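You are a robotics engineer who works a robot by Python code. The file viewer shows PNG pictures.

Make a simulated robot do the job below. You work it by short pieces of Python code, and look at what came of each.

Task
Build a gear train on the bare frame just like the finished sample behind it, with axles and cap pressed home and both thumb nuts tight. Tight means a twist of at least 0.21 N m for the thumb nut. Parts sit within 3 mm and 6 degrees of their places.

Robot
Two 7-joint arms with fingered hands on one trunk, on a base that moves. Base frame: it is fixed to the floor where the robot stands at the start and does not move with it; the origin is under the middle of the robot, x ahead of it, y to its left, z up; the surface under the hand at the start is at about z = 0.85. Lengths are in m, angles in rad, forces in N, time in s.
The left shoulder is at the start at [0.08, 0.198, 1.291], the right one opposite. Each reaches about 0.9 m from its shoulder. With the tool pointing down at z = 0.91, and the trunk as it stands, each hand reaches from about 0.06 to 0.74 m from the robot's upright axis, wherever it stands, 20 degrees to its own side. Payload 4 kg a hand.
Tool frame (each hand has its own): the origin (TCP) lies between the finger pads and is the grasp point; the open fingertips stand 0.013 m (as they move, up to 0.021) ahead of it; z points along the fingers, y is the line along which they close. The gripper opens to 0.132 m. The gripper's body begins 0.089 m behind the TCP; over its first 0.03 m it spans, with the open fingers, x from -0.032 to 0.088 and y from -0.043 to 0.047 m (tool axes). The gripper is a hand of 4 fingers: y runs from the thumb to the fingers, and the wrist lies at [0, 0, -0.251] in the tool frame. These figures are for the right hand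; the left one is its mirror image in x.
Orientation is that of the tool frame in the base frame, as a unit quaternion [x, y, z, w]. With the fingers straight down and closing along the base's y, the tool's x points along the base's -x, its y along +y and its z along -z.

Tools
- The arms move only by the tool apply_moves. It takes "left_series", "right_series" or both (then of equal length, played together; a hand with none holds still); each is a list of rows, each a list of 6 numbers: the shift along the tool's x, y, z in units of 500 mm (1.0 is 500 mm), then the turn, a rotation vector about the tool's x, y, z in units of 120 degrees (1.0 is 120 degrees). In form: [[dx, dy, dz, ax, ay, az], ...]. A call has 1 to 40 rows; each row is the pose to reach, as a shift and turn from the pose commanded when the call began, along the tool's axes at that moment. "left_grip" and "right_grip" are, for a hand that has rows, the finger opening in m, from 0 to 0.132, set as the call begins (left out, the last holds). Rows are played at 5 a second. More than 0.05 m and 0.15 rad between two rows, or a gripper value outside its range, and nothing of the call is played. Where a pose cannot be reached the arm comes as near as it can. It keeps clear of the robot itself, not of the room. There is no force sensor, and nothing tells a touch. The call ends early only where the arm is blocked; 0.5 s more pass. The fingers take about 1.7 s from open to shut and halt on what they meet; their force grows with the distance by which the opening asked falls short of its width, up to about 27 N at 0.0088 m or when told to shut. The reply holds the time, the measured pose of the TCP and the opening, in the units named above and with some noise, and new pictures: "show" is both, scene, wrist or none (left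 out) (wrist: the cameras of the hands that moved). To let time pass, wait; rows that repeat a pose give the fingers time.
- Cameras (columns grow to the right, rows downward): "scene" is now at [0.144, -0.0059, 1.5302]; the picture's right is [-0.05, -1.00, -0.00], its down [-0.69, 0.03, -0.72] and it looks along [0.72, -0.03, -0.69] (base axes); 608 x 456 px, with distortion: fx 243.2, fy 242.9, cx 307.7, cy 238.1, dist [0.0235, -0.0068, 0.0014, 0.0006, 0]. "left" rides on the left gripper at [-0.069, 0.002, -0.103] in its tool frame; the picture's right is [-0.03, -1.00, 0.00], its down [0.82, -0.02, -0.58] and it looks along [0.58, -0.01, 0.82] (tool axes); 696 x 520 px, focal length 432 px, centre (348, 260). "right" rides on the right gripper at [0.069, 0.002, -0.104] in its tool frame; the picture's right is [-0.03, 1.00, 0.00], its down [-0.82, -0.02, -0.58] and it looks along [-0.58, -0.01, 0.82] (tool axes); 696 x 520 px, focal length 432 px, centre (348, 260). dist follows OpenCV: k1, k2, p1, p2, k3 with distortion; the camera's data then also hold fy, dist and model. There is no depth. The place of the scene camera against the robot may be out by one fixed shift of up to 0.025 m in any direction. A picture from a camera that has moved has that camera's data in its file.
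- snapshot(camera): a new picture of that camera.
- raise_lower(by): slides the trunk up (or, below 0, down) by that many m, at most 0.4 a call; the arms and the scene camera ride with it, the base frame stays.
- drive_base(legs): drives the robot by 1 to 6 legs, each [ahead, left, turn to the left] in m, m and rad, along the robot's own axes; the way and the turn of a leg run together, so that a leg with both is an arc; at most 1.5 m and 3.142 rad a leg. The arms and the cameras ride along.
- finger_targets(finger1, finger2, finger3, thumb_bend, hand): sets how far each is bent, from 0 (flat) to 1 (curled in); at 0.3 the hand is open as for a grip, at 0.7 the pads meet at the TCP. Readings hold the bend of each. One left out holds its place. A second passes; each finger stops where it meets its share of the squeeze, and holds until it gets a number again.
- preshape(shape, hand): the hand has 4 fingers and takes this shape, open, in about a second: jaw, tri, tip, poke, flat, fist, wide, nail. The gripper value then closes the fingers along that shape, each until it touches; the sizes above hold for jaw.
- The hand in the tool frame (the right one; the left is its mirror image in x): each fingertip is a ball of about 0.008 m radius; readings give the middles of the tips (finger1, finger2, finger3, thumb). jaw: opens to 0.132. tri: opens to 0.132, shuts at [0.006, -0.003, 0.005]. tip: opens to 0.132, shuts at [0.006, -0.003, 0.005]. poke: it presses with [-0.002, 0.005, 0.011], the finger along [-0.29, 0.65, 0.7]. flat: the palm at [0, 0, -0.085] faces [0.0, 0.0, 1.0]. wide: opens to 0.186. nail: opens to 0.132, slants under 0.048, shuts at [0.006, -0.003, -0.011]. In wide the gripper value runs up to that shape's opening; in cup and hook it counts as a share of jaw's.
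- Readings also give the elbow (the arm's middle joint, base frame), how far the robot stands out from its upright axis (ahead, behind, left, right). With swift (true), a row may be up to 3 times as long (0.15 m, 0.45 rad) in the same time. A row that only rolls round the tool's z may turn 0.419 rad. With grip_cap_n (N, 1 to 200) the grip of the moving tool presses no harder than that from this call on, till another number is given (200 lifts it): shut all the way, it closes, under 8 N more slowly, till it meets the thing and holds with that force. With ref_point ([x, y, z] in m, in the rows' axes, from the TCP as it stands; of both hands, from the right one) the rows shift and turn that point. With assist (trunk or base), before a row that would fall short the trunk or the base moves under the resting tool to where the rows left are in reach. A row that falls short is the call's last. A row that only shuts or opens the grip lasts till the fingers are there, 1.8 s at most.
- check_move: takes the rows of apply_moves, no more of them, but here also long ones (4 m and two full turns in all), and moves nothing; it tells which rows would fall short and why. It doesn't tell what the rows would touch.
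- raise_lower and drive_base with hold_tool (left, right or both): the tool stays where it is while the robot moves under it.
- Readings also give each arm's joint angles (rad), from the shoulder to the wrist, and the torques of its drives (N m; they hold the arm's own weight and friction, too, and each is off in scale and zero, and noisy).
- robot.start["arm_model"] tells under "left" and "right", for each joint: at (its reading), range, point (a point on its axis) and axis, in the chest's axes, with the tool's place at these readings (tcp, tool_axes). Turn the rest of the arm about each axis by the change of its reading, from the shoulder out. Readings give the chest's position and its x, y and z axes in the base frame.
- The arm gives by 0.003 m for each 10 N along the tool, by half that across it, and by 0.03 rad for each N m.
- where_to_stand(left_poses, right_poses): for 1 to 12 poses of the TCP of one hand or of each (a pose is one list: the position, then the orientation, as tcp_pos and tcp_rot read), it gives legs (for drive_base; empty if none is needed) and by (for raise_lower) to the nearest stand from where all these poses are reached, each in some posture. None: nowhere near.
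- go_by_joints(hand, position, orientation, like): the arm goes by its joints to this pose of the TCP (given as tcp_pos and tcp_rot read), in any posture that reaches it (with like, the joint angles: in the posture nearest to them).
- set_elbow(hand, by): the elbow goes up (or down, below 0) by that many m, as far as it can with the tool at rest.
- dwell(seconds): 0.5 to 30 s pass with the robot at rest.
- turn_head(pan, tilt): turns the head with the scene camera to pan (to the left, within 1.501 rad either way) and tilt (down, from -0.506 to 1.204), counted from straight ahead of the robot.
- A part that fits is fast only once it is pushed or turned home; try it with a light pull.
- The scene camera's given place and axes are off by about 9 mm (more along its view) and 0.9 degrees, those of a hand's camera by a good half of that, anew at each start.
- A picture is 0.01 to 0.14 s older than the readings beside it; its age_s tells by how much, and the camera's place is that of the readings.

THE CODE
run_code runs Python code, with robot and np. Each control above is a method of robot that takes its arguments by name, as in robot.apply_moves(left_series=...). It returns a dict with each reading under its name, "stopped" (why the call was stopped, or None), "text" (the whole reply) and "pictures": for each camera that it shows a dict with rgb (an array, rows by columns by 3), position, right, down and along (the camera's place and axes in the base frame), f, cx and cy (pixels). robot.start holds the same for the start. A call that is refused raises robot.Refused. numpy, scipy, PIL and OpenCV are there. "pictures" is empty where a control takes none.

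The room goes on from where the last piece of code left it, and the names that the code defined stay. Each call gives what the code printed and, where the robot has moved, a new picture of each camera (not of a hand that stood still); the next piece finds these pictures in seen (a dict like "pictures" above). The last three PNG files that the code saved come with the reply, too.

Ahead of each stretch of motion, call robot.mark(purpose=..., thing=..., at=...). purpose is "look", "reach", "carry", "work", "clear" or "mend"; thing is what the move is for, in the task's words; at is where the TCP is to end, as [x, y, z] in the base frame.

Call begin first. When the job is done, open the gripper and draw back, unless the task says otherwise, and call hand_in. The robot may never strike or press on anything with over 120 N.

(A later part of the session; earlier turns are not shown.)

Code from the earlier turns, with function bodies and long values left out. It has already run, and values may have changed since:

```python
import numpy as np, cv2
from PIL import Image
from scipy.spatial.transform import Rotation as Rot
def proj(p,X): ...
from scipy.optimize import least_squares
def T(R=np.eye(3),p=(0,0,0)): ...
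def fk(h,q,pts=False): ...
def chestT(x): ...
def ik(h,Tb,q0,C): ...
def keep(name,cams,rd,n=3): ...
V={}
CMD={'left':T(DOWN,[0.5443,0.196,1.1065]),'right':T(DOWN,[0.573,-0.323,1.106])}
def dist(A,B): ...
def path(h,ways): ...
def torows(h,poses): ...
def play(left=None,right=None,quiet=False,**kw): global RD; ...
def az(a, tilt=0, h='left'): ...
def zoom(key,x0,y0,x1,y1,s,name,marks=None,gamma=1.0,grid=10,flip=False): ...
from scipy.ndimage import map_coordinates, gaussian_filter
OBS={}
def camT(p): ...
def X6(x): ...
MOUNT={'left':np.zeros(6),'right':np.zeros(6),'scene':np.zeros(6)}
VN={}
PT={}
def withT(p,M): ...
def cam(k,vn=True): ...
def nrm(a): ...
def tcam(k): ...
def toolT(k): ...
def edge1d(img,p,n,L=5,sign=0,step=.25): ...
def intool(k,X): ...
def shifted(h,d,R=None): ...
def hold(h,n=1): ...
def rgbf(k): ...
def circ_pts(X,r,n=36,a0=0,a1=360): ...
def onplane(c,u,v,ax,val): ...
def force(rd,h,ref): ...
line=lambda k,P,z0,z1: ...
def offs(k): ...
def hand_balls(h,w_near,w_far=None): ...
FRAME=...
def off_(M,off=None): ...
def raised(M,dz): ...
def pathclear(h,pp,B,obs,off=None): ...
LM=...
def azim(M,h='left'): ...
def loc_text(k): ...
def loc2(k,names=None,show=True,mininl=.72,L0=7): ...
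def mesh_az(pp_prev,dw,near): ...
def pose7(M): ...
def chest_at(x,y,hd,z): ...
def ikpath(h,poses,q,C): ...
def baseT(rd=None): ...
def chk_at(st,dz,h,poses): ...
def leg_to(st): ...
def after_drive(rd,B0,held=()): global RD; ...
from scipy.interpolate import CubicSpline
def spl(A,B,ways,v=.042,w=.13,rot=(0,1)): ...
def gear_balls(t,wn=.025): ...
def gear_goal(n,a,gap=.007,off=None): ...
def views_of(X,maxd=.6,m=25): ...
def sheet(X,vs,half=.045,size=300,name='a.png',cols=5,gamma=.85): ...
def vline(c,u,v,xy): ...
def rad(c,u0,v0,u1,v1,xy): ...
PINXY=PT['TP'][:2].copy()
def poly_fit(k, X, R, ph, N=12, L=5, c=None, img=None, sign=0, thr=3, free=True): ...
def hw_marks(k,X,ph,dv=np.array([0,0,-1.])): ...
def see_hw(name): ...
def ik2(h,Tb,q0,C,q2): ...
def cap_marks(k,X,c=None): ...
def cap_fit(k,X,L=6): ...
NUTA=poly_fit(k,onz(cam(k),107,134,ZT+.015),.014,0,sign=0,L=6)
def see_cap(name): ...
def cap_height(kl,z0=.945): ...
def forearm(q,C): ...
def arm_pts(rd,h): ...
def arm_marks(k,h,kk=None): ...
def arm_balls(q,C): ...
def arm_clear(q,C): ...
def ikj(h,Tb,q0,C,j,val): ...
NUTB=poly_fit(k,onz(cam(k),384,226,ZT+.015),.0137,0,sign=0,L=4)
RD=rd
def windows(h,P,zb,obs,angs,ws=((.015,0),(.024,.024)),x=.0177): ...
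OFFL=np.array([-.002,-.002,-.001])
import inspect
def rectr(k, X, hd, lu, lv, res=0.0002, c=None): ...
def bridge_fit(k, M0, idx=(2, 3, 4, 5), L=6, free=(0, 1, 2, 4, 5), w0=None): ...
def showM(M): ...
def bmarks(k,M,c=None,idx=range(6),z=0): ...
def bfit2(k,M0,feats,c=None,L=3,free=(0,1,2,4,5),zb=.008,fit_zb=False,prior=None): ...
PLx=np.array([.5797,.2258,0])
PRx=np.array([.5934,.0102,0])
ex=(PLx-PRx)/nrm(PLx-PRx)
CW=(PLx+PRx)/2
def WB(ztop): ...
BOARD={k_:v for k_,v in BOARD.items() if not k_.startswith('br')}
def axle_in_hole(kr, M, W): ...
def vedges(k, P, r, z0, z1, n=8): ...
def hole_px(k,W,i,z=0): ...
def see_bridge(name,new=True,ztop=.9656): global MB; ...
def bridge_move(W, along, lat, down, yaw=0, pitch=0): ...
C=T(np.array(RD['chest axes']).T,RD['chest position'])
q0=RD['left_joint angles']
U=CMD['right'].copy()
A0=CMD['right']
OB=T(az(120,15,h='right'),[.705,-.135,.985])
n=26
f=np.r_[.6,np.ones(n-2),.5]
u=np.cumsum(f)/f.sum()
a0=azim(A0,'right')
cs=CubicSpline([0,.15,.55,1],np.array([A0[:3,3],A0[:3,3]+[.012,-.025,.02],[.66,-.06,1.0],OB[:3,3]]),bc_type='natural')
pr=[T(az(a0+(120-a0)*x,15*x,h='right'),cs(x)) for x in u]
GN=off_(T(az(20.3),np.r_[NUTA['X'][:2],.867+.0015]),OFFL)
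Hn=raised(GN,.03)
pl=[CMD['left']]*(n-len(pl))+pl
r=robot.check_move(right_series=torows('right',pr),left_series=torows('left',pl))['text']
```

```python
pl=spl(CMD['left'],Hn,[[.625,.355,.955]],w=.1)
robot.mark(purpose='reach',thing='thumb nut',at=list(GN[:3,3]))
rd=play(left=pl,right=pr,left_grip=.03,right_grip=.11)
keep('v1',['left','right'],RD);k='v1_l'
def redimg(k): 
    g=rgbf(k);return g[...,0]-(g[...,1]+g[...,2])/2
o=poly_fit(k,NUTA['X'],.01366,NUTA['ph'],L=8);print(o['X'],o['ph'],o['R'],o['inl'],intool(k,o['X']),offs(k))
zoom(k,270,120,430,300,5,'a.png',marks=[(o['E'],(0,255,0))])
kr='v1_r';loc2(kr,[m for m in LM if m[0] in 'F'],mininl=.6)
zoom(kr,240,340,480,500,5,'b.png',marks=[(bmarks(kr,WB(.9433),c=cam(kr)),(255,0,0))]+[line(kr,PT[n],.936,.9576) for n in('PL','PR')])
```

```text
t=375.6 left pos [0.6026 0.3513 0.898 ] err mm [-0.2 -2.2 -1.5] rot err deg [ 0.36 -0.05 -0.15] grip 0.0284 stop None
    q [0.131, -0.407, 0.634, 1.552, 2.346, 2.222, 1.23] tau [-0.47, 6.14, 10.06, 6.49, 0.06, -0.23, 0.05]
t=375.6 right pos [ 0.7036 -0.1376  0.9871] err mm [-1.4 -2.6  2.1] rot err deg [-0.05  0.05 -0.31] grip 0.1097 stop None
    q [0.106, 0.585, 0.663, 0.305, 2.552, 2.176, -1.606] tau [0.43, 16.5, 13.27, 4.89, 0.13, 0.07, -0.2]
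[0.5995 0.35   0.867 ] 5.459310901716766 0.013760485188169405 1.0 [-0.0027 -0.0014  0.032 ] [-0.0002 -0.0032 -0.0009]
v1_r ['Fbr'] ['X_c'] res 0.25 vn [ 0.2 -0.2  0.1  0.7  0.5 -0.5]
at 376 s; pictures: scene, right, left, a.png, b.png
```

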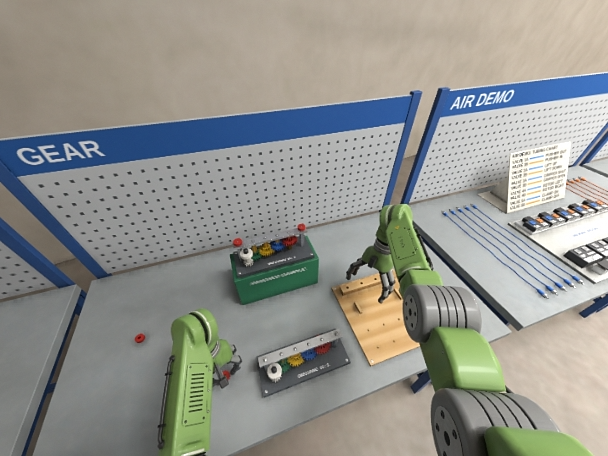

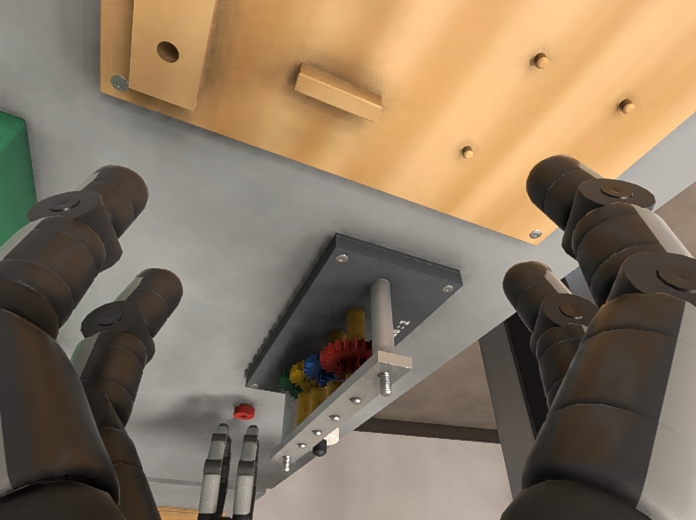

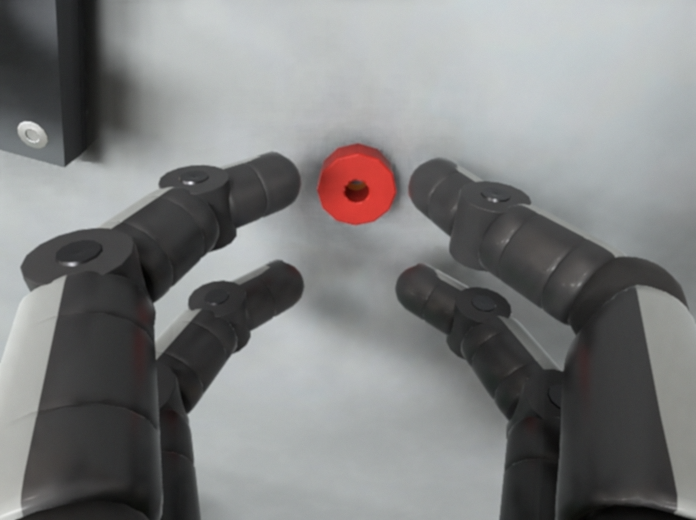

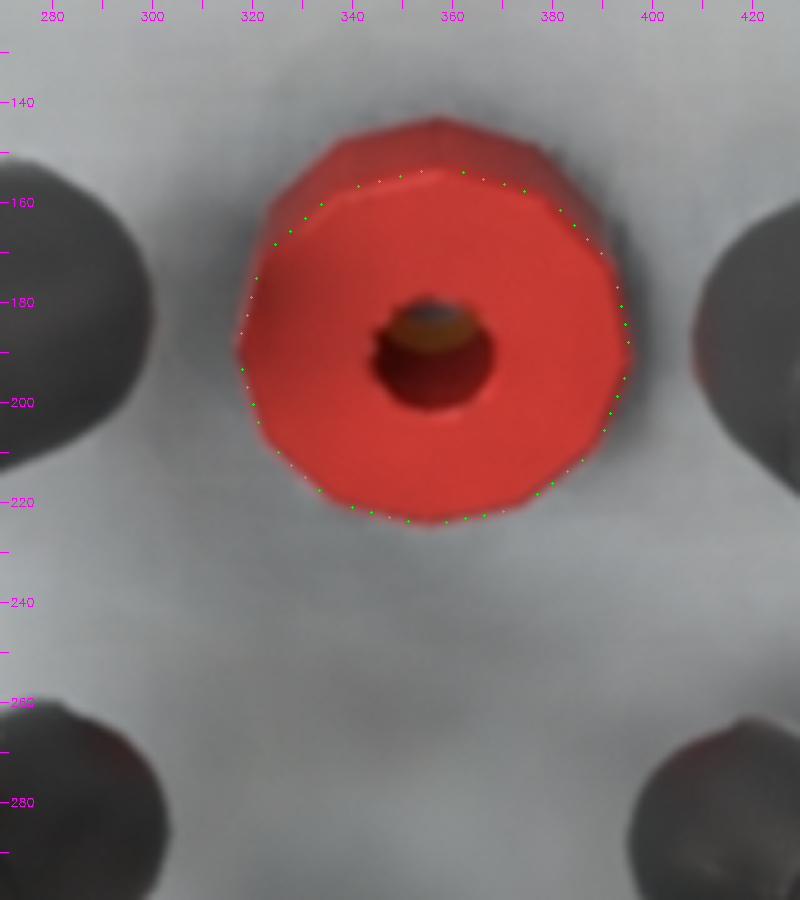

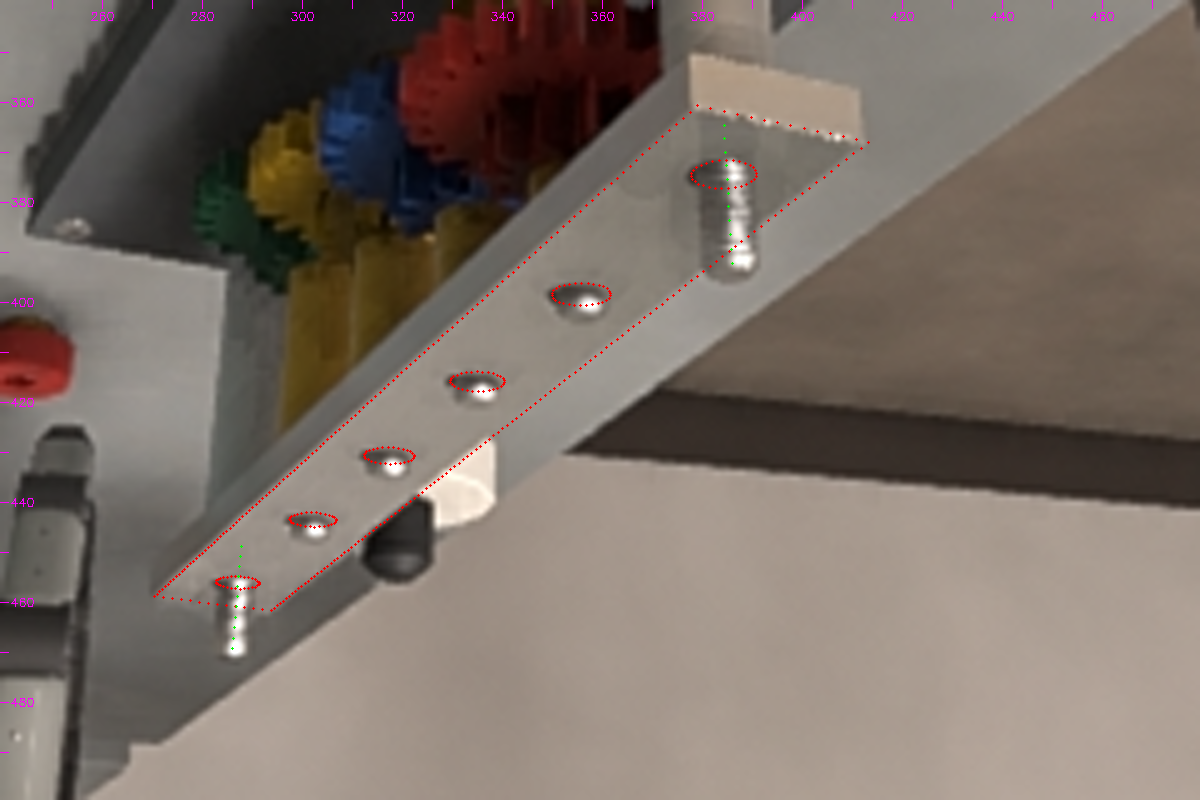

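```python
def nut_in_tool(k,t0,ph0,L=6,R=.01366):
    # top face of the knob, fitted in the tool's frame (z down); depth from its size
    c=tcam(k);g=rgbf(k);N=12;x=np.r_[t0,ph0,0,0];ap=R*np.cos(np.pi/N);hs=R*np.sin(np.pi/N)
    def P(x,I,F):
        a=np.radians(x[3]+30*I);n=np.c_[np.cos(a),np.sin(a),0*a];s=np.c_[-np.sin(a),np.cos(a),0*a];Rm=Rot.from_rotvec(np.radians([x[4],x[5],0])).as_matrix()
        return (n*ap+s*hs*F[:,None])@Rm.T+x[:3],s@Rm.T
    I=np.repeat(np.arange(N),5);F=np.tile([-.7,-.35,0,.35,.7],N);red=g[...,0]-(g[...,1]+g[...,2])/2
    for LL in(L,3,2):
        X,S=P(x,I,F);U=proj(c,X);tg=proj(c,X+S*1e-4)-U;Nn=np.c_[tg[:,1],-tg[:,0]]/np.linalg.norm(tg,axis=1)[:,None];u0=proj(c,x[:3])[0];Nn*=np.sign(((U-u0)*Nn).sum(1))[:,None]
        E=[];J=[]
        for j,(q,nn) in enumerate(zip(U,Nn)):
            p,s_=edge1d(g[...,0],q,nn,LL,-1)
            inner=map_coordinates(red,[[p[1]-2*nn[1]],[p[0]-2*nn[0]]],order=1)[0]
            if s_>2.5 and inner>30: E.append(p);J.append(j)
        E=np.array(E);J=np.array(J)
        def f(x):
            X,S=P(x,I[J],F[J]);U=proj(c,X);tg=proj(c,X+S*1e-4)-U;nn=np.c_[tg[:,1],-tg[:,0]]/np.linalg.norm(tg,axis=1)[:,None]
            return np.r_[((E-U)*nn).sum(1),x[4]*.15,x[5]*.15,(x[2]-t0[2])*300]
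        o=least_squares(f,x,loss='cauchy',f_scale=.4,x_scale=[.001,.001,.001,3,3,3]);x=o.x
    return x,E,round(float((np.abs(o.fun[:-3])<.6).sum()/60),2)
x,E,inl=nut_in_tool('v1_l',np.array([-.0027,-.0014,.032]),15);print(x,inl)
M=CMD['left'];d=M[:3,:3]@np.array([x[0],x[1],0])+[0,0,-(x[2]*.5+.016-.0015)];print(d)
ref=RD;play(left=path('left',[(shifted('left',d*[1,1,.45]),dict(n=1)),(shifted('left',d),dict(n=3))]));print(force(RD,'left',ref))
keep('v2',['left'],RD);k='v2_l'
x,E,inl=nut_in_tool(k,np.array([0,0,.0015]),15,L=9);print(x,inl,toolT(k)[:3,3],offs(k))
zoom(k,270,160,440,330,5,'a.png',marks=[(E,(0,255,0))])
```

```text
[-0.0041 -0.001   0.0295 15.1856 -1.7993 -3.5735] 0.88
[-0.0042 -0.0005 -0.0293]
t=376.8 left pos [0.598  0.3512 0.8688] err mm [-0.5 -1.7 -1.4] rot err deg [ 0.36 -0.05 -0.15] grip 0.0284 stop None
    q [0.133, -0.38, 0.552, 1.529, 2.421, 2.098, 1.304] tau [0.27, 5.17, 9.63, 6.62, 0.07, -0.25, 0.01]
[ 2.8357 -1.2582 -1.9331]
[-0.      0.0004  0.0015 15.4357 -1.3119  0.2118] 0.97 [0.5987 0.3506 0.8698] [-0.0001 -0.0021 -0.0008]
at 377 s; pictures: scene, left, a.png
```

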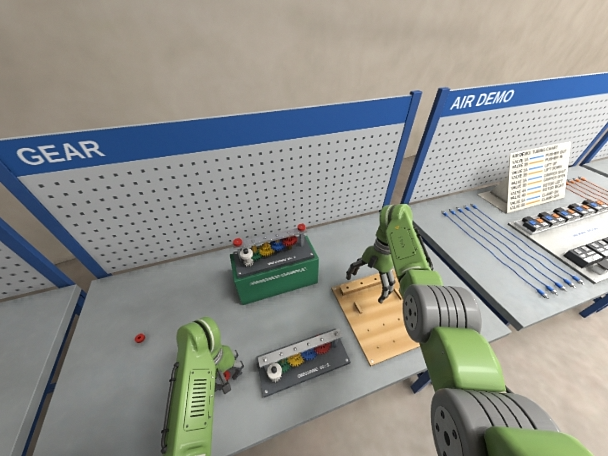

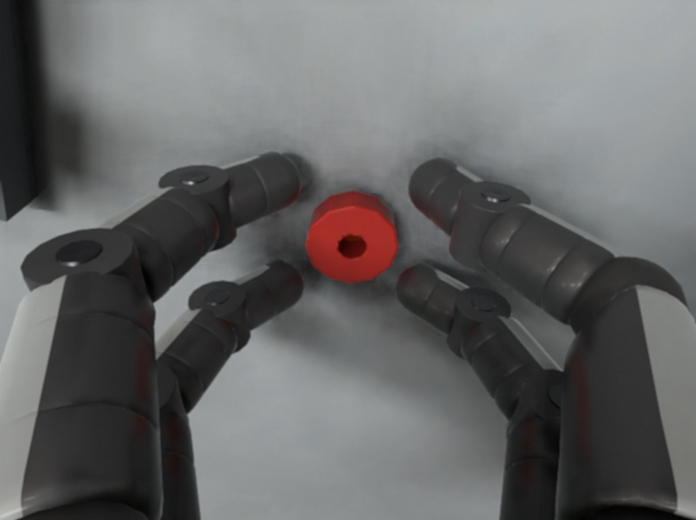

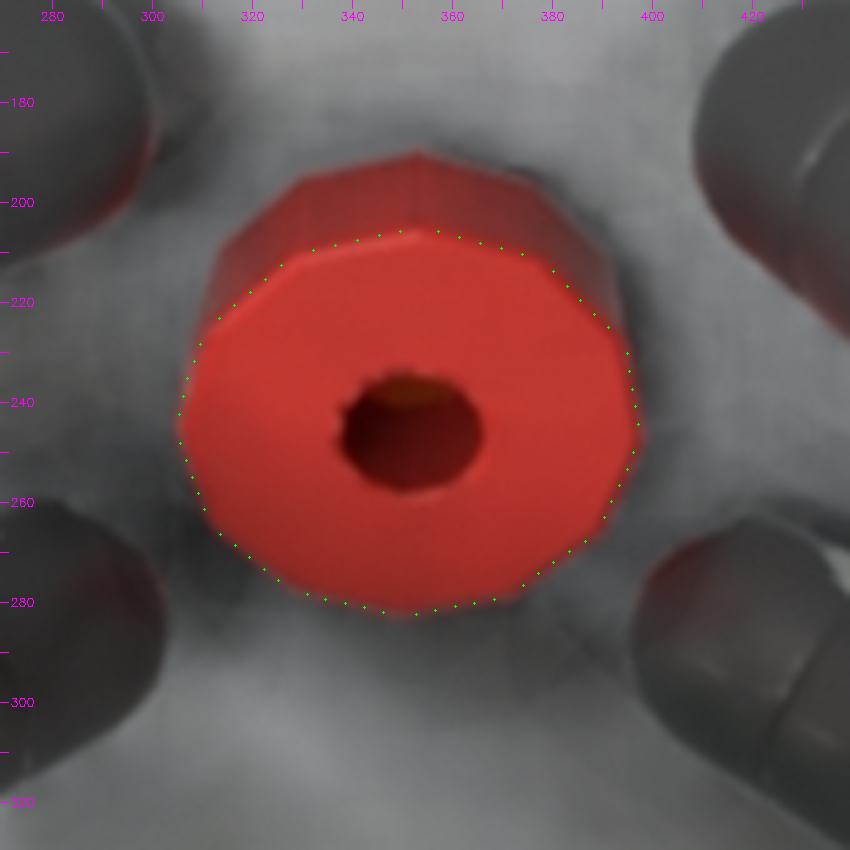

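```python
rd=play(left=hold('left',4),left_grip=0.0,grip_cap_n=14);print(rd['left_fingertips'],rd['left_bend'])
keep('v3',['left'],RD);k='v3_l'
x,E,inl=nut_in_tool(k,x[:3],x[3],L=6);print(x,inl)
zoom(k,270,140,440,330,5,'a.png',marks=[(E,(0,255,0))])
```

```text
t=378.8 left pos [0.5978 0.3511 0.869 ] err mm [-0.7 -1.8 -1.2] rot err deg [ 0.36 -0.05 -0.15] grip 0.0 stop None
    q [0.133, -0.382, 0.552, 1.529, 2.421, 2.098, 1.304] tau [0.16, 5.62, 10.07, 6.64, -0.06, -0.11, 0.05]
[[-0.0191, 0.0049, 0.004], [0.0183, 0.0057, 0.0037], [0.0178, -0.0008, 0.0033], [-0.0197, -0.0012, 0.0036]] [0.72, 0.71, 0.73, 0.7]
[ -0.0051   0.0004  -0.0067  24.7268  -5.1323 -16.3824] 0.5
at 379 s; pictures: scene, left, a.png
```

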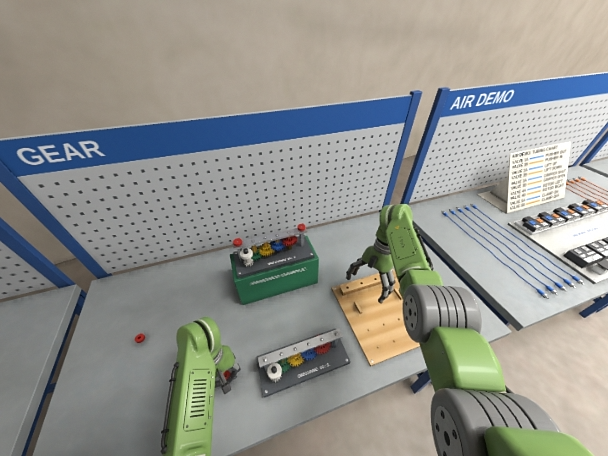

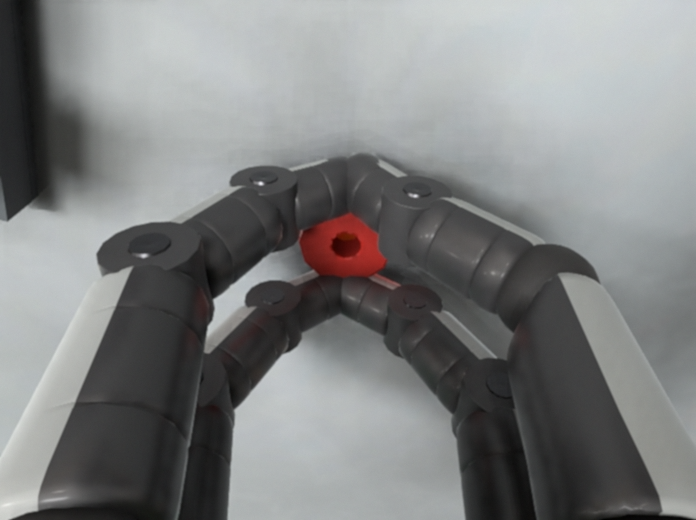

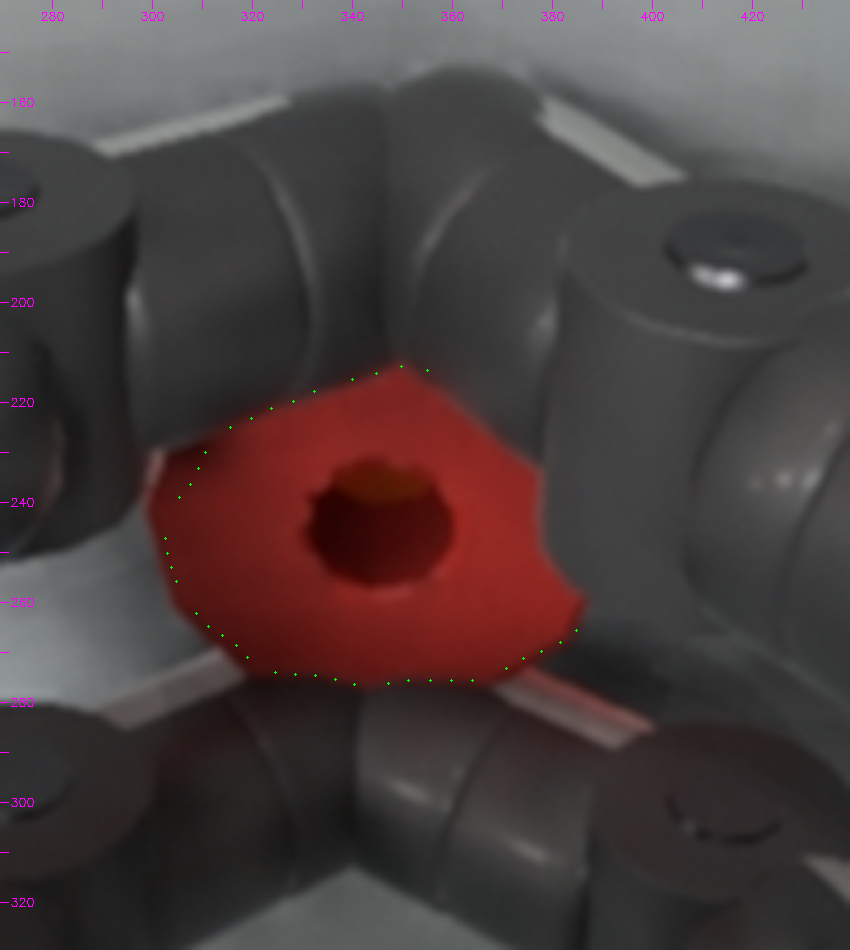

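```python
robot.mark(purpose='carry',thing='thumb nut',at=[PLx[0],PLx[1],.972])
rd=play(left=path('left',[(shifted('left',[0,0,.005]),dict(n=1)),(shifted('left',[0,0,.022]),dict(n=2))]));print(rd['left_fingertips'],rd['left_bend'])
keep('v4',['left','right'],RD)
ims=[zoom(k_,290,200,400,290,6,None) for k_ in('v2_l','v3_l','v4_l')]
Image.fromarray(np.vstack([np.hstack(ims[:2]),np.hstack([ims[2],ims[2]*0])])).save('a.png')
zoom('v4_r',200,390,290,470,10,'b.png')
```

```text
t=379.9 left pos [0.5989 0.3498 0.8919] err mm [ 0.4 -3.1 -0.3] rot err deg [ 0.38 -0.16 -0.26] grip 0.0 stop None
    q [0.131, -0.41, 0.609, 1.562, 2.363, 2.192, 1.25] tau [-0.1, 6.5, 9.92, 6.12, -0.06, -0.11, 0.04]
[[-0.0181, 0.004, 0.0033], [0.0183, 0.0057, 0.0037], [0.0178, -0.0001, 0.0041], [-0.0197, -0.0007, 0.0039]] [0.72, 0.72, 0.73, 0.7]
at 380 s; pictures: scene, left, a.png, b.png
```

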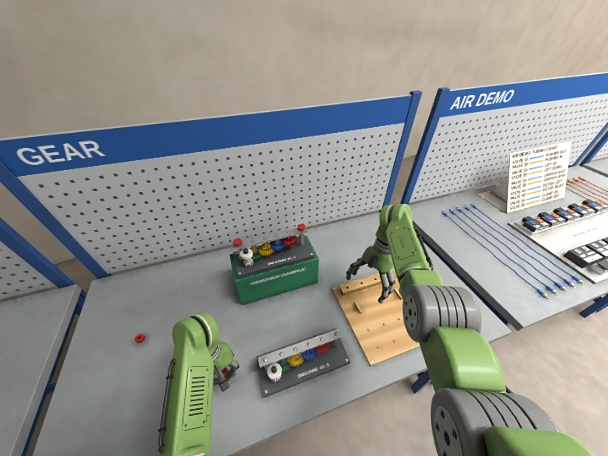

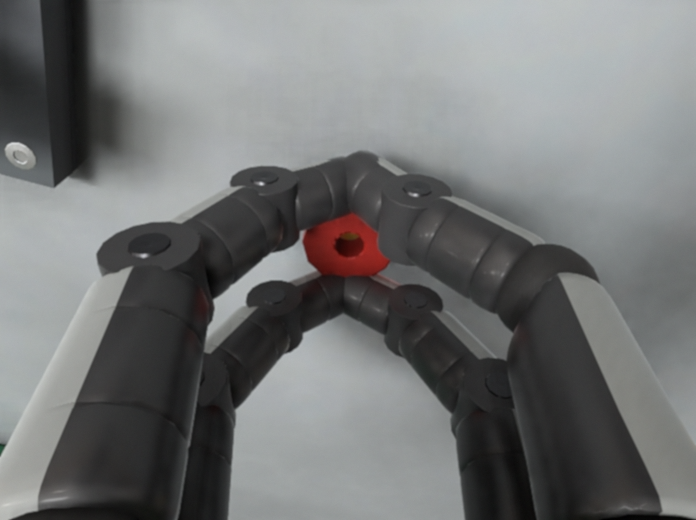

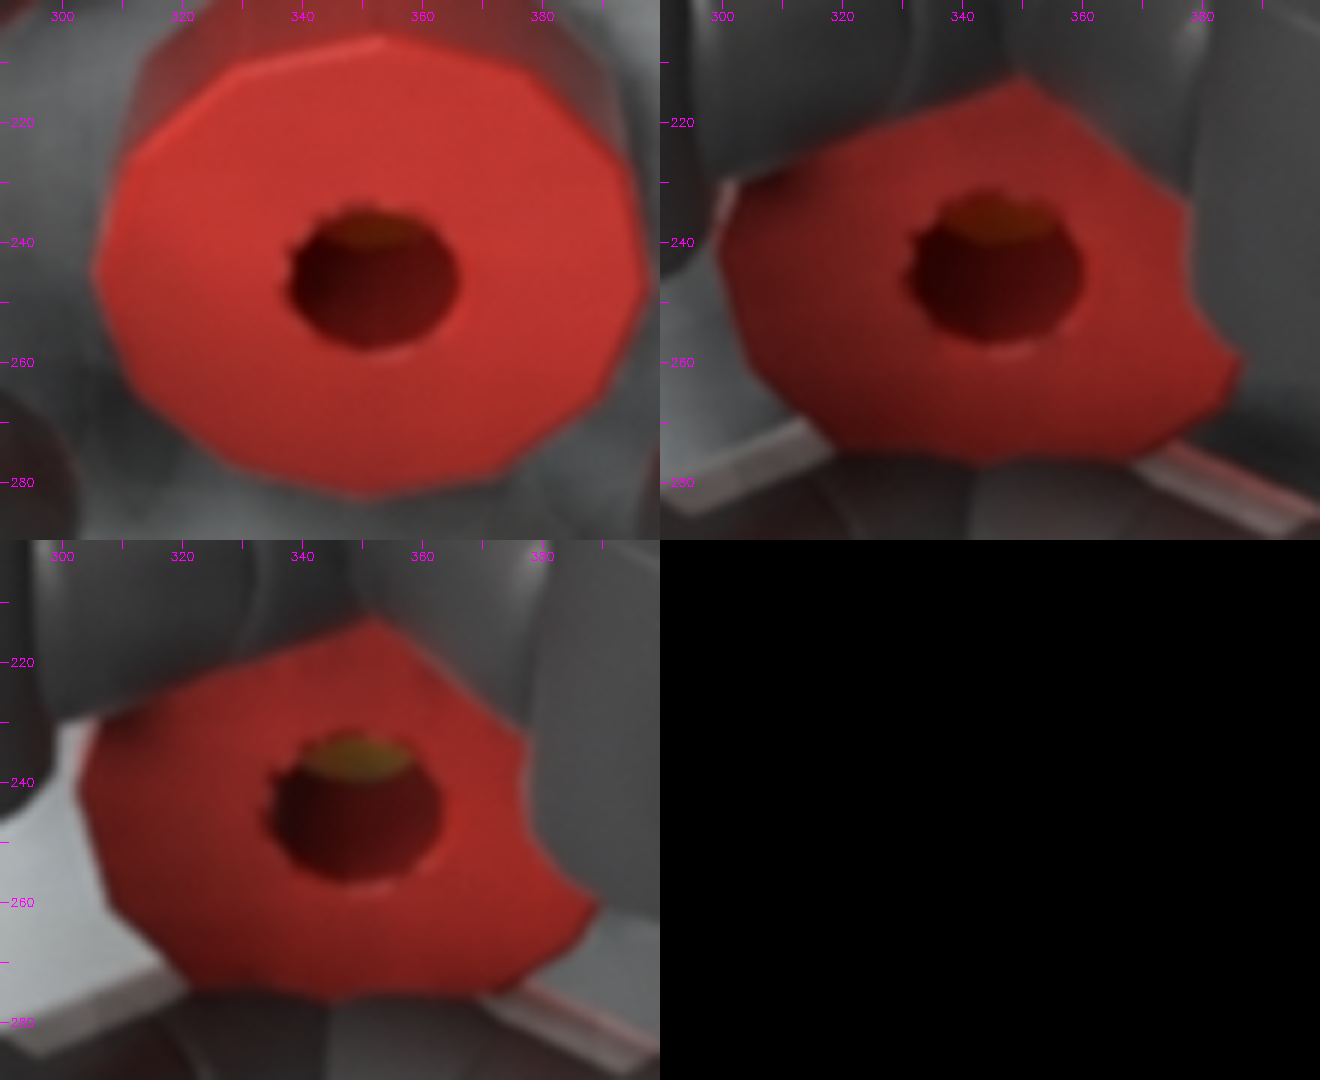

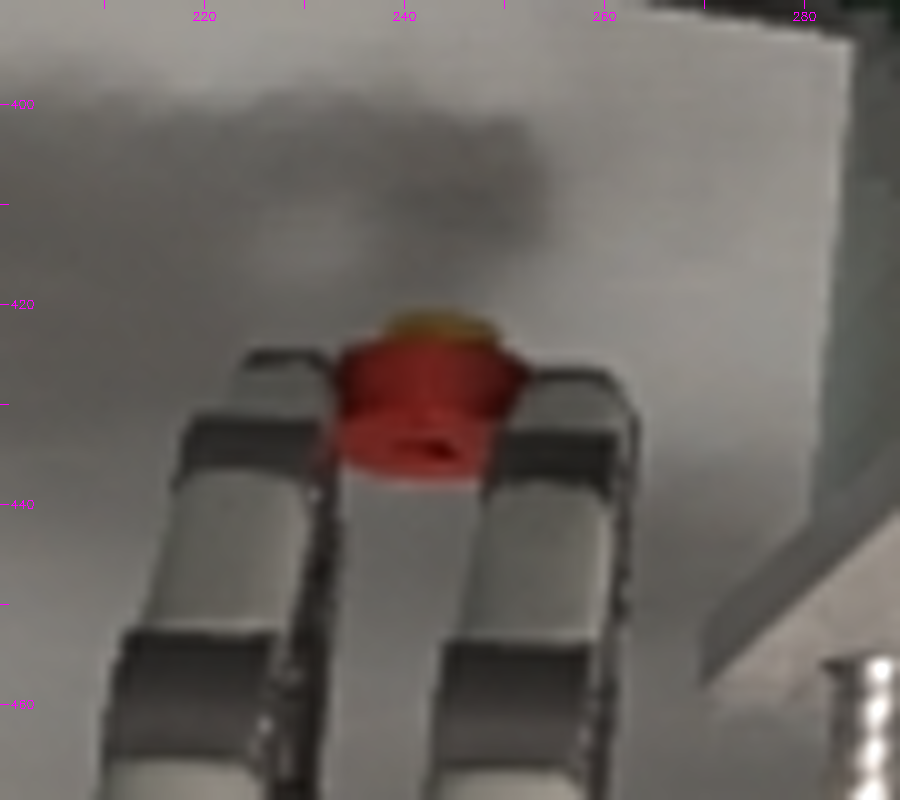

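```python
NB=np.array([.0001,.0012,.017]);R=az(100);OFFL=np.array([-.0005,-.002,-.001])
G=off_(T(R,np.r_[PLx[:2],.9576+.005]-R@NB),OFFL);A0=CMD['left']
pp=spl(A0,raised(G,.004),[A0[:3,3]+[.006,-.006,.045],[.605,.29,.985]],v=.03,w=.125)+[G]
Bs=np.vstack([hand_balls('left',.0,0),[[0,0,.007,.014],[0,0,.011,.008]]])
print(len(pp),pathclear('left',pp[:-2],Bs,FRAME),np.round([p[:3,3] for p in pp],3))
r=robot.check_move(left_series=torows('left',pp))['text'];print(r[:100])
if 'every row' in r:
    rd=play(left=pp);print(rd['left_fingertips'],[v for k_,v in rd.items() if 'allow' in k_])
    keep('v5',['left','right'],RD)
    kr='v5_r';loc2(kr,[m for m in LM if m[0] in 'F'],mininl=.6)
    zoom(kr,250,430,340,510,12,'b.png',marks=[line(kr,PT['PL'],.9433,.9576)])
```

```text
14 (0.009800000000000001, 'PLst', 11) [[0.6   0.353 0.902]
 [0.602 0.353 0.917]
 [0.604 0.349 0.933]
 [0.606 0.341 0.946]
 [0.607 0.331 0.958]
 [0.608 0.319 0.969]
 [0.607 0.306 0.978]
 [0.605 0.292 0.984]
 [0.602 0.277 0.988]
 [0.596 0.262 0.989]
 [0.589 0.248 0.988]
 [0.582 0.234 0.986]
 [0.579 0.227 0.985]
 [0.579 0.227 0.981]]
every row is in reach
left fingertips at the last pose, as now bent (base frame): [[0.585, 0.207, 0.
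t=383.2 left pos [0.5794 0.2232 0.9775] err mm [ 0.4 -4.3 -3.1] rot err deg [ 0.25 -0.06 -0.18] grip 0.0 stop None
    q [-0.269, -0.337, 0.696, 1.665, 1.963, 2.726, 2.635] tau [0.44, 6.66, 11.05, 6.26, -0.04, -0.14, 0.01]
[[-0.0185, 0.0059, 0.0031], [0.0183, 0.0057, 0.0037], [0.0181, -0.0027, 0.0042], [-0.0202, -0.0021, 0.0034]] [[6.109, -0.349]]
v5_r ['Ffr', 'Fbl', 'Fbr'] ['X_c'] res 0.16 vn [ 0.4 -0.2 -0.   0.7  0.6  0. ]
at 383 s; pictures: scene, left, b.png
```

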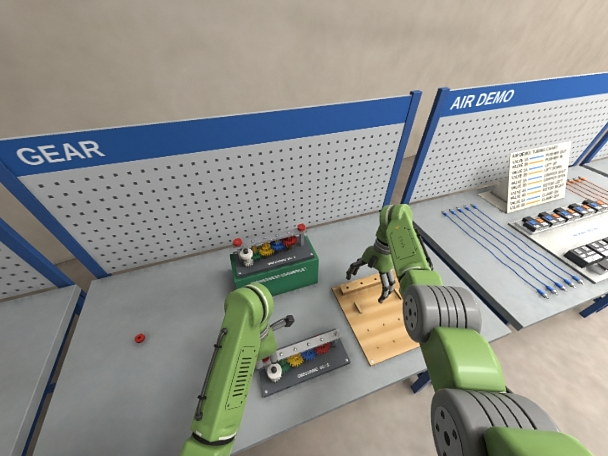

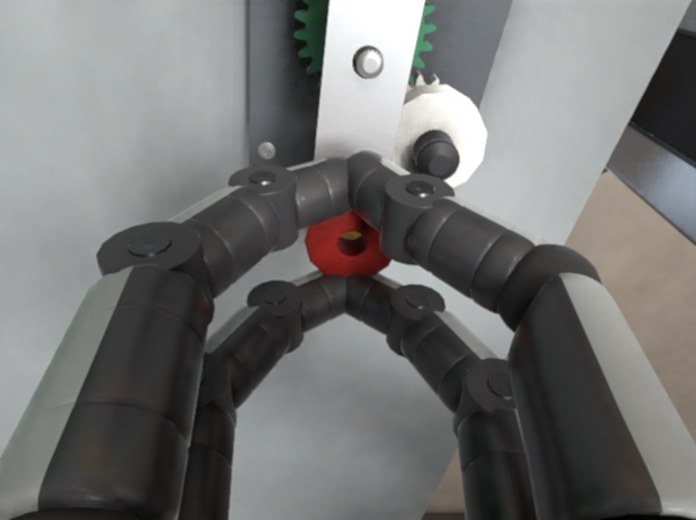

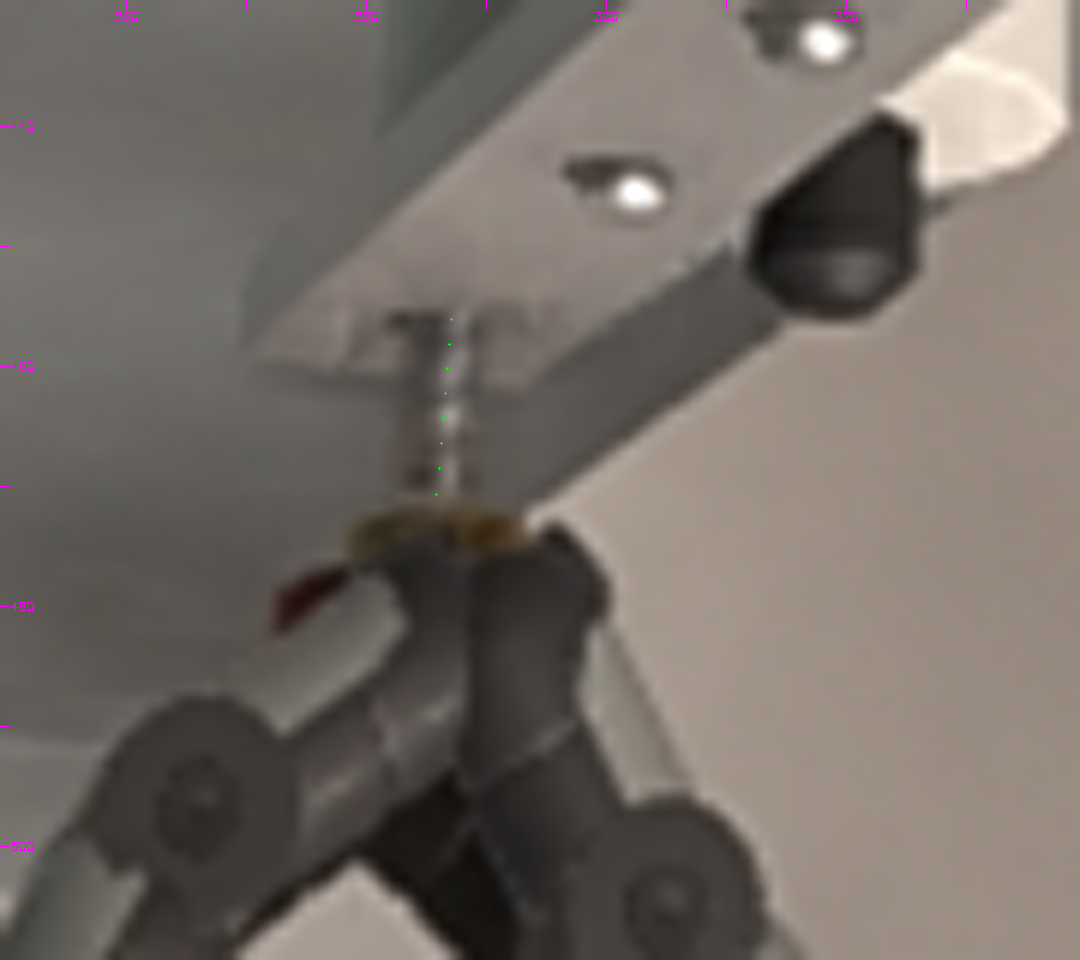

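```python
print(LM)
k='v5_l';c=cam(k)
mk=[(proj(c,circ_pts(PT['T1'],.00375,30)),(0,255,0)),(proj(c,circ_pts(np.r_[PINXY[:2],.9438],.005,30)),(0,255,0)),(proj(c,circ_pts(np.r_[PINXY[:2],.9277],.0198,60)),(0,255,0)),(proj(c,circ_pts(PT['Fbl'],.004,20)),(0,255,0)),(bmarks(k,WB(.9433),c=c),(255,0,0))]
zoom(k,245,30,500,290,4,'a.png',marks=mk)
```

```text
{'Ffl': (0.0044, -1), 'Ffr': (0.0044, -1), 'Fbl': (0.0044, -1), 'Fbr': (0.0044, -1), 'T1': (0.00375, 0), 'T2': (0.00375, 0), 'T3': (0.00375, 0), 'T4': (0.00375, 0), 'TP': (0.00375, 0), 'TL': (0.004, 0), 'TR': (0.004, 0), 'PLs2': (0.0075, 0), 'PRs2': (0.0075, 0)}
at 383 s; pictures: a.png
```

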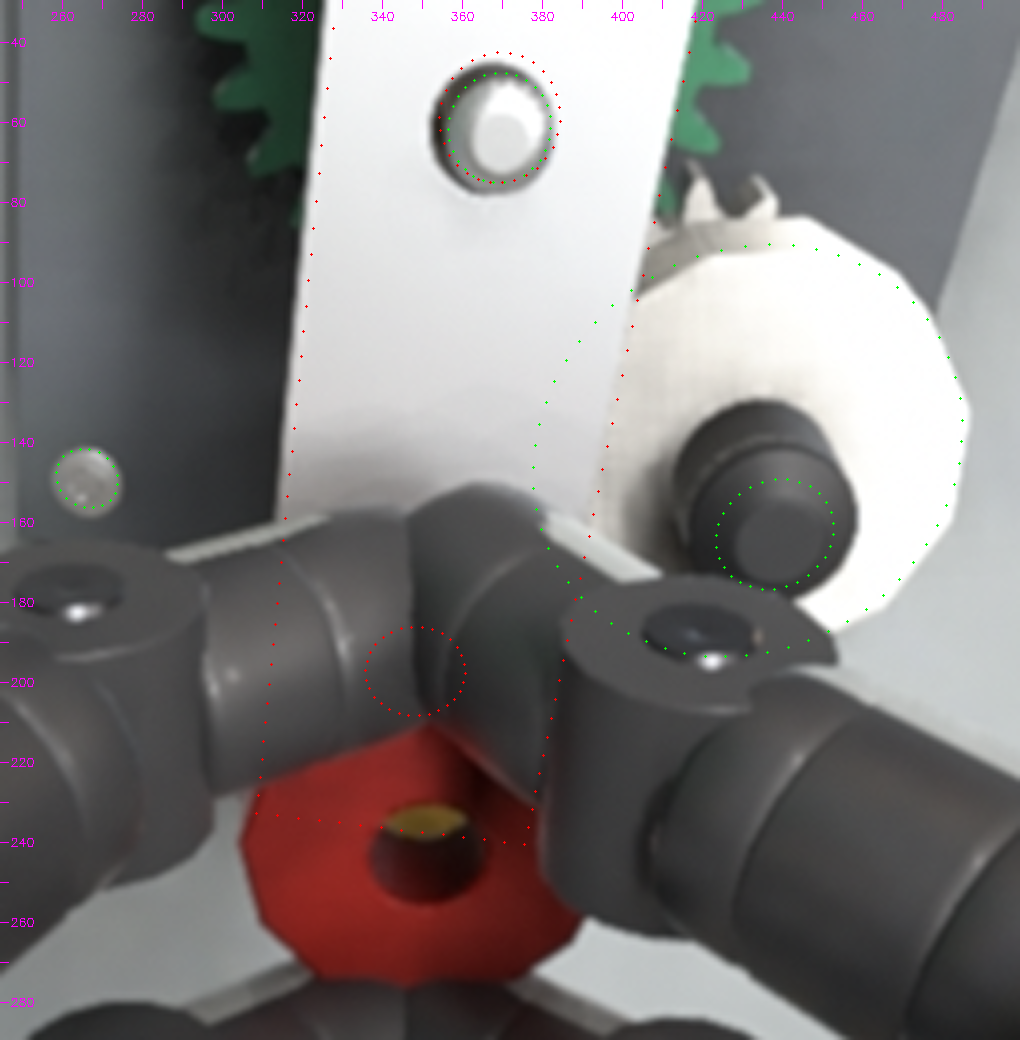

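```python
PT['CAP']=np.r_[PINXY[:2],.9438]
def bore_uv(k,t0,L=7):
    # centre of the knob's bore (top rim) in the picture
    c=tcam(k);g=rgbf(k)[...,0];X=np.array(t0,float)
    for LL in(L,3,2):
        a=np.linspace(0,2*np.pi,40,endpoint=False);U=proj(c,X+np.c_[.0044*np.cos(a),.0044*np.sin(a),0*a]);u0=proj(c,X)[0];E=[]
        for q in U:
            p,s_=edge1d(g,q,(q-u0)/nrm(q-u0),LL,1)
            if s_>3: E.append(p)
        Q=np.array([onplane(c,*p,2,X[2])[:2] for p in E]);o=least_squares(lambda x:np.r_[np.linalg.norm(Q-x[:2],axis=1)-x[2],(x[2]-.0044)*2]*1000,np.r_[X[:2],.0044],loss='cauchy',f_scale=.15);X=np.r_[o.x[:2],X[2]]
    return X,o.x[2],np.array(E),round(float((np.abs(o.fun[:-1])<.3).sum()/40),2)
for k_ in('v2_l','v3_l','v4_l','v5_l'):
    X,r_,E,inl=bore_uv(k_,[0,.0006,.0015]);print(k_,np.round(X*1000,2),round(r_*1000,2),inl,np.round(proj(tcam(k_),X),1))
k='v5_l';loc2(k,['T1','Fbl'],mininl=.55)
M=toolT(k);print(M[:3,3],offs(k))
X,r_,E,inl=bore_uv(k,[0,.0006,.002]);top=(M@np.r_[X,1])[:3];bot=(M@np.r_[X+[.0004,0,.015],1])[:3];ST=np.r_[PLx[:2],.9576]
print(X,'top',(top-ST)*1000,'bottom',(bot-ST)*1000)
cr=cam('v5_r');zoom('v5_r',265,450,315,490,20,'b.png',marks=[(proj(cr,circ_pts(bot,.0075,40)),(255,0,255)),(proj(cr,circ_pts(ST,.004,20)),(0,255,0))])
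```

```text
v2_l [-0.    0.28  1.5 ] 4.21 1.0 [[351.8 246.3]]
v3_l [-0.44  2.1   1.5 ] 4.31 0.97 [[345.6 244.9]]
v4_l [-0.49  1.14  1.5 ] 4.28 0.97 [[348.9 244.8]]
v5_l [-0.93  0.48  1.5 ] 4.3 0.78 [[351.2 243.6]]
v5_l ['T1', 'Fbl'] [] res 1.1 vn [ 0.4  0.4  0.6  2.1 -1.6  1.3]
[0.5785 0.2237 0.9793] [-0.0002 -0.004  -0.002 ]
[-0.0006  0.0005  0.002 ] top [-0.6423 -2.5564 19.6658] bottom [-0.694  -2.1634  4.6657]
at 383 s; pictures: b.png
```

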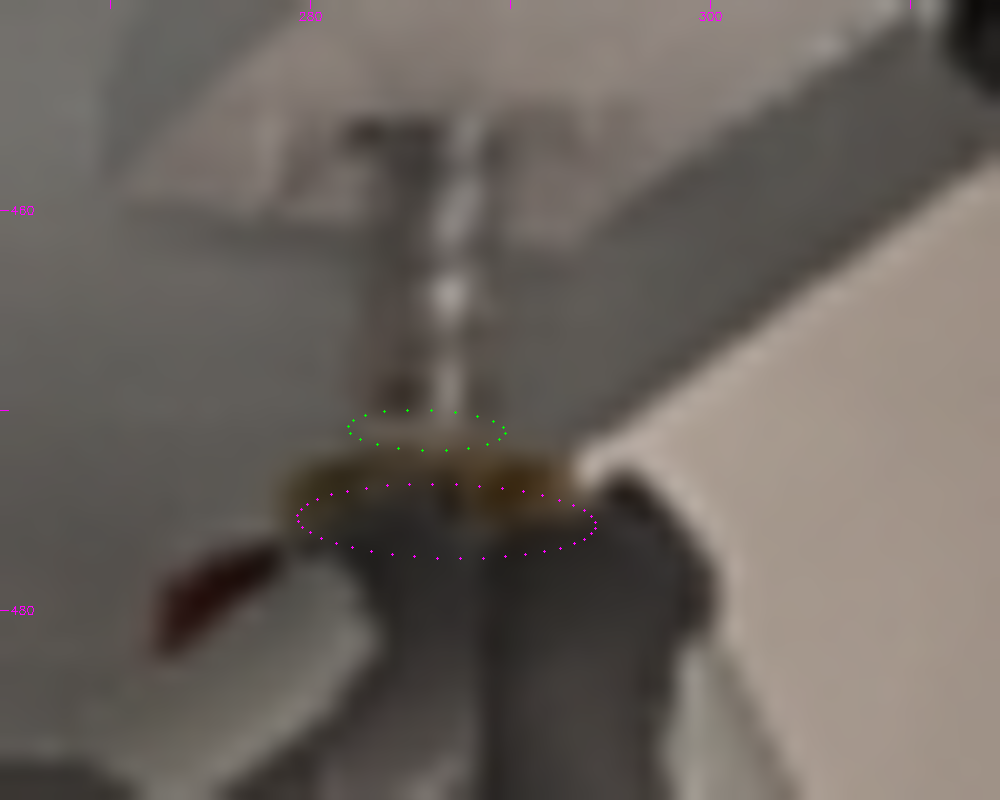

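```python
def locz(k,names,zw=.6,sz=.0004):
    # like loc2, with the hand's height drawn to the arm's own reading
    loc2(k,names,mininl=.55,show=False)
    ob=[(n,o) for (v,n),o in OBS.items() if v==k and n in PT];P=np.array([PT[n] for n,o in ob]);U=np.array([o for n,o in ob]);h=V[k]['cam'];M=camT(V[k])@X6(MOUNT[h]);z0=V[k]['rd'][h+'_tcp_pos'][2]
    def f(x):
        VN[k]=x;return np.r_[((proj(withT(V[k],M@X6(x)),P)-U[:,:2])/U[:,2:]).ravel(),x[:3]/.0012,x[3:]/.002,(toolT(k)[2,3]-z0-.0003)/.0006]
    o=least_squares(f,np.zeros(6),x_scale=.001,loss='soft_l1',f_scale=2);VN[k]=o.x;return [n for n,_ in ob],np.round(np.abs(o.fun[:2*len(ob)]*np.repeat(U[:,2],2)).max(),2)
NT=np.array([-.0006,.0005,.002])
def see_nut(name,SX,lms,new=True,win=None):
    if new: keep(name,['left','right'],RD)
    k,kr=name+'_l',name+'_r';g=locz(k,lms);loc2(kr,[m for m in LM if m[0] in 'F'],mininl=.6,show=False)
    M=toolT(k);X,r_,E,inl=bore_uv(k,NT);top=(M@np.r_[X,1])[:3];bot=(M@np.r_[X+[.0004,0,.015],1])[:3];ST=np.r_[SX[:2],.9576]
    print(g,'tool',M[:3,3],'az',round(azim(M,'left'),1),'off',offs(k));print('bore in tool',np.round(X*1000,2),round(r_*1000,2),inl,'top-stud',np.round((top-ST)*1000,2),'bottom-stud',np.round((bot-ST)*1000,2))
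    cr=cam(kr);u=proj(cr,ST)[0].astype(int);s=20 if SX[1]>.1 else 12;w=int(460/s);w2=int(450/s)
    i1=zoom(kr,u[0]-w,u[1]-w2,u[0]+w,u[1]+w2,s,None,marks=[(proj(cr,circ_pts(bot,.0075,30)),(255,0,255)),(proj(cr,circ_pts(ST,.004,16)),(0,255,0)),(proj(cr,circ_pts(ST-[0,0,.0143],.0045,16)),(255,0,0))])
    i2=zoom(k,300,170,400,320,6,None,marks=[(E,(0,255,0))]);H=min(i1.shape[0],i2.shape[0]);Image.fromarray(np.hstack([i1[:H],i2[:H]])).save('a.png')
    return top,bot
top,bot=see_nut('v5',PLx,['T1','Fbl'],new=False)
ref=RD;rd=play(left=[shifted('left',[.0004,.0018,-.0013])]);print(force(rd,'left',ref))
top,bot=see_nut('v6',PLx,['T1','Fbl'])
```

```text
(['T1', 'Fbl'], np.float64(0.89)) tool [0.5784 0.224  0.9782] az 99.4 off [-0.0002 -0.0038 -0.0027]
bore in tool [-0.57  0.48  2.  ] 4.29 0.75 top-stud [-0.69 -2.3  18.56] bottom-stud [-0.73 -1.9   3.56]
t=383.7 left pos [0.5791 0.2249 0.978 ] err mm [-0.3 -4.4 -1.3] rot err deg [ 0.18 -0.15 -0.43] grip 0.0 stop None
    q [-0.264, -0.337, 0.693, 1.667, 1.967, 2.724, 2.632] tau [-0.03, 6.76, 10.31, 6.25, 0.03, -0.12, 0.02]
[-1.1658  1.3427  2.0707]
(['T1', 'Fbl'], np.float64(1.07)) tool [0.5786 0.2253 0.9782] az 99.4 off [-0.0006 -0.0042 -0.0012]
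bore in tool [-0.66  0.4   2.  ] 4.31 0.82 top-stud [-0.56 -1.13 18.57] bottom-stud [-0.59 -0.74  3.57]
at 384 s; pictures: scene, a.png
```

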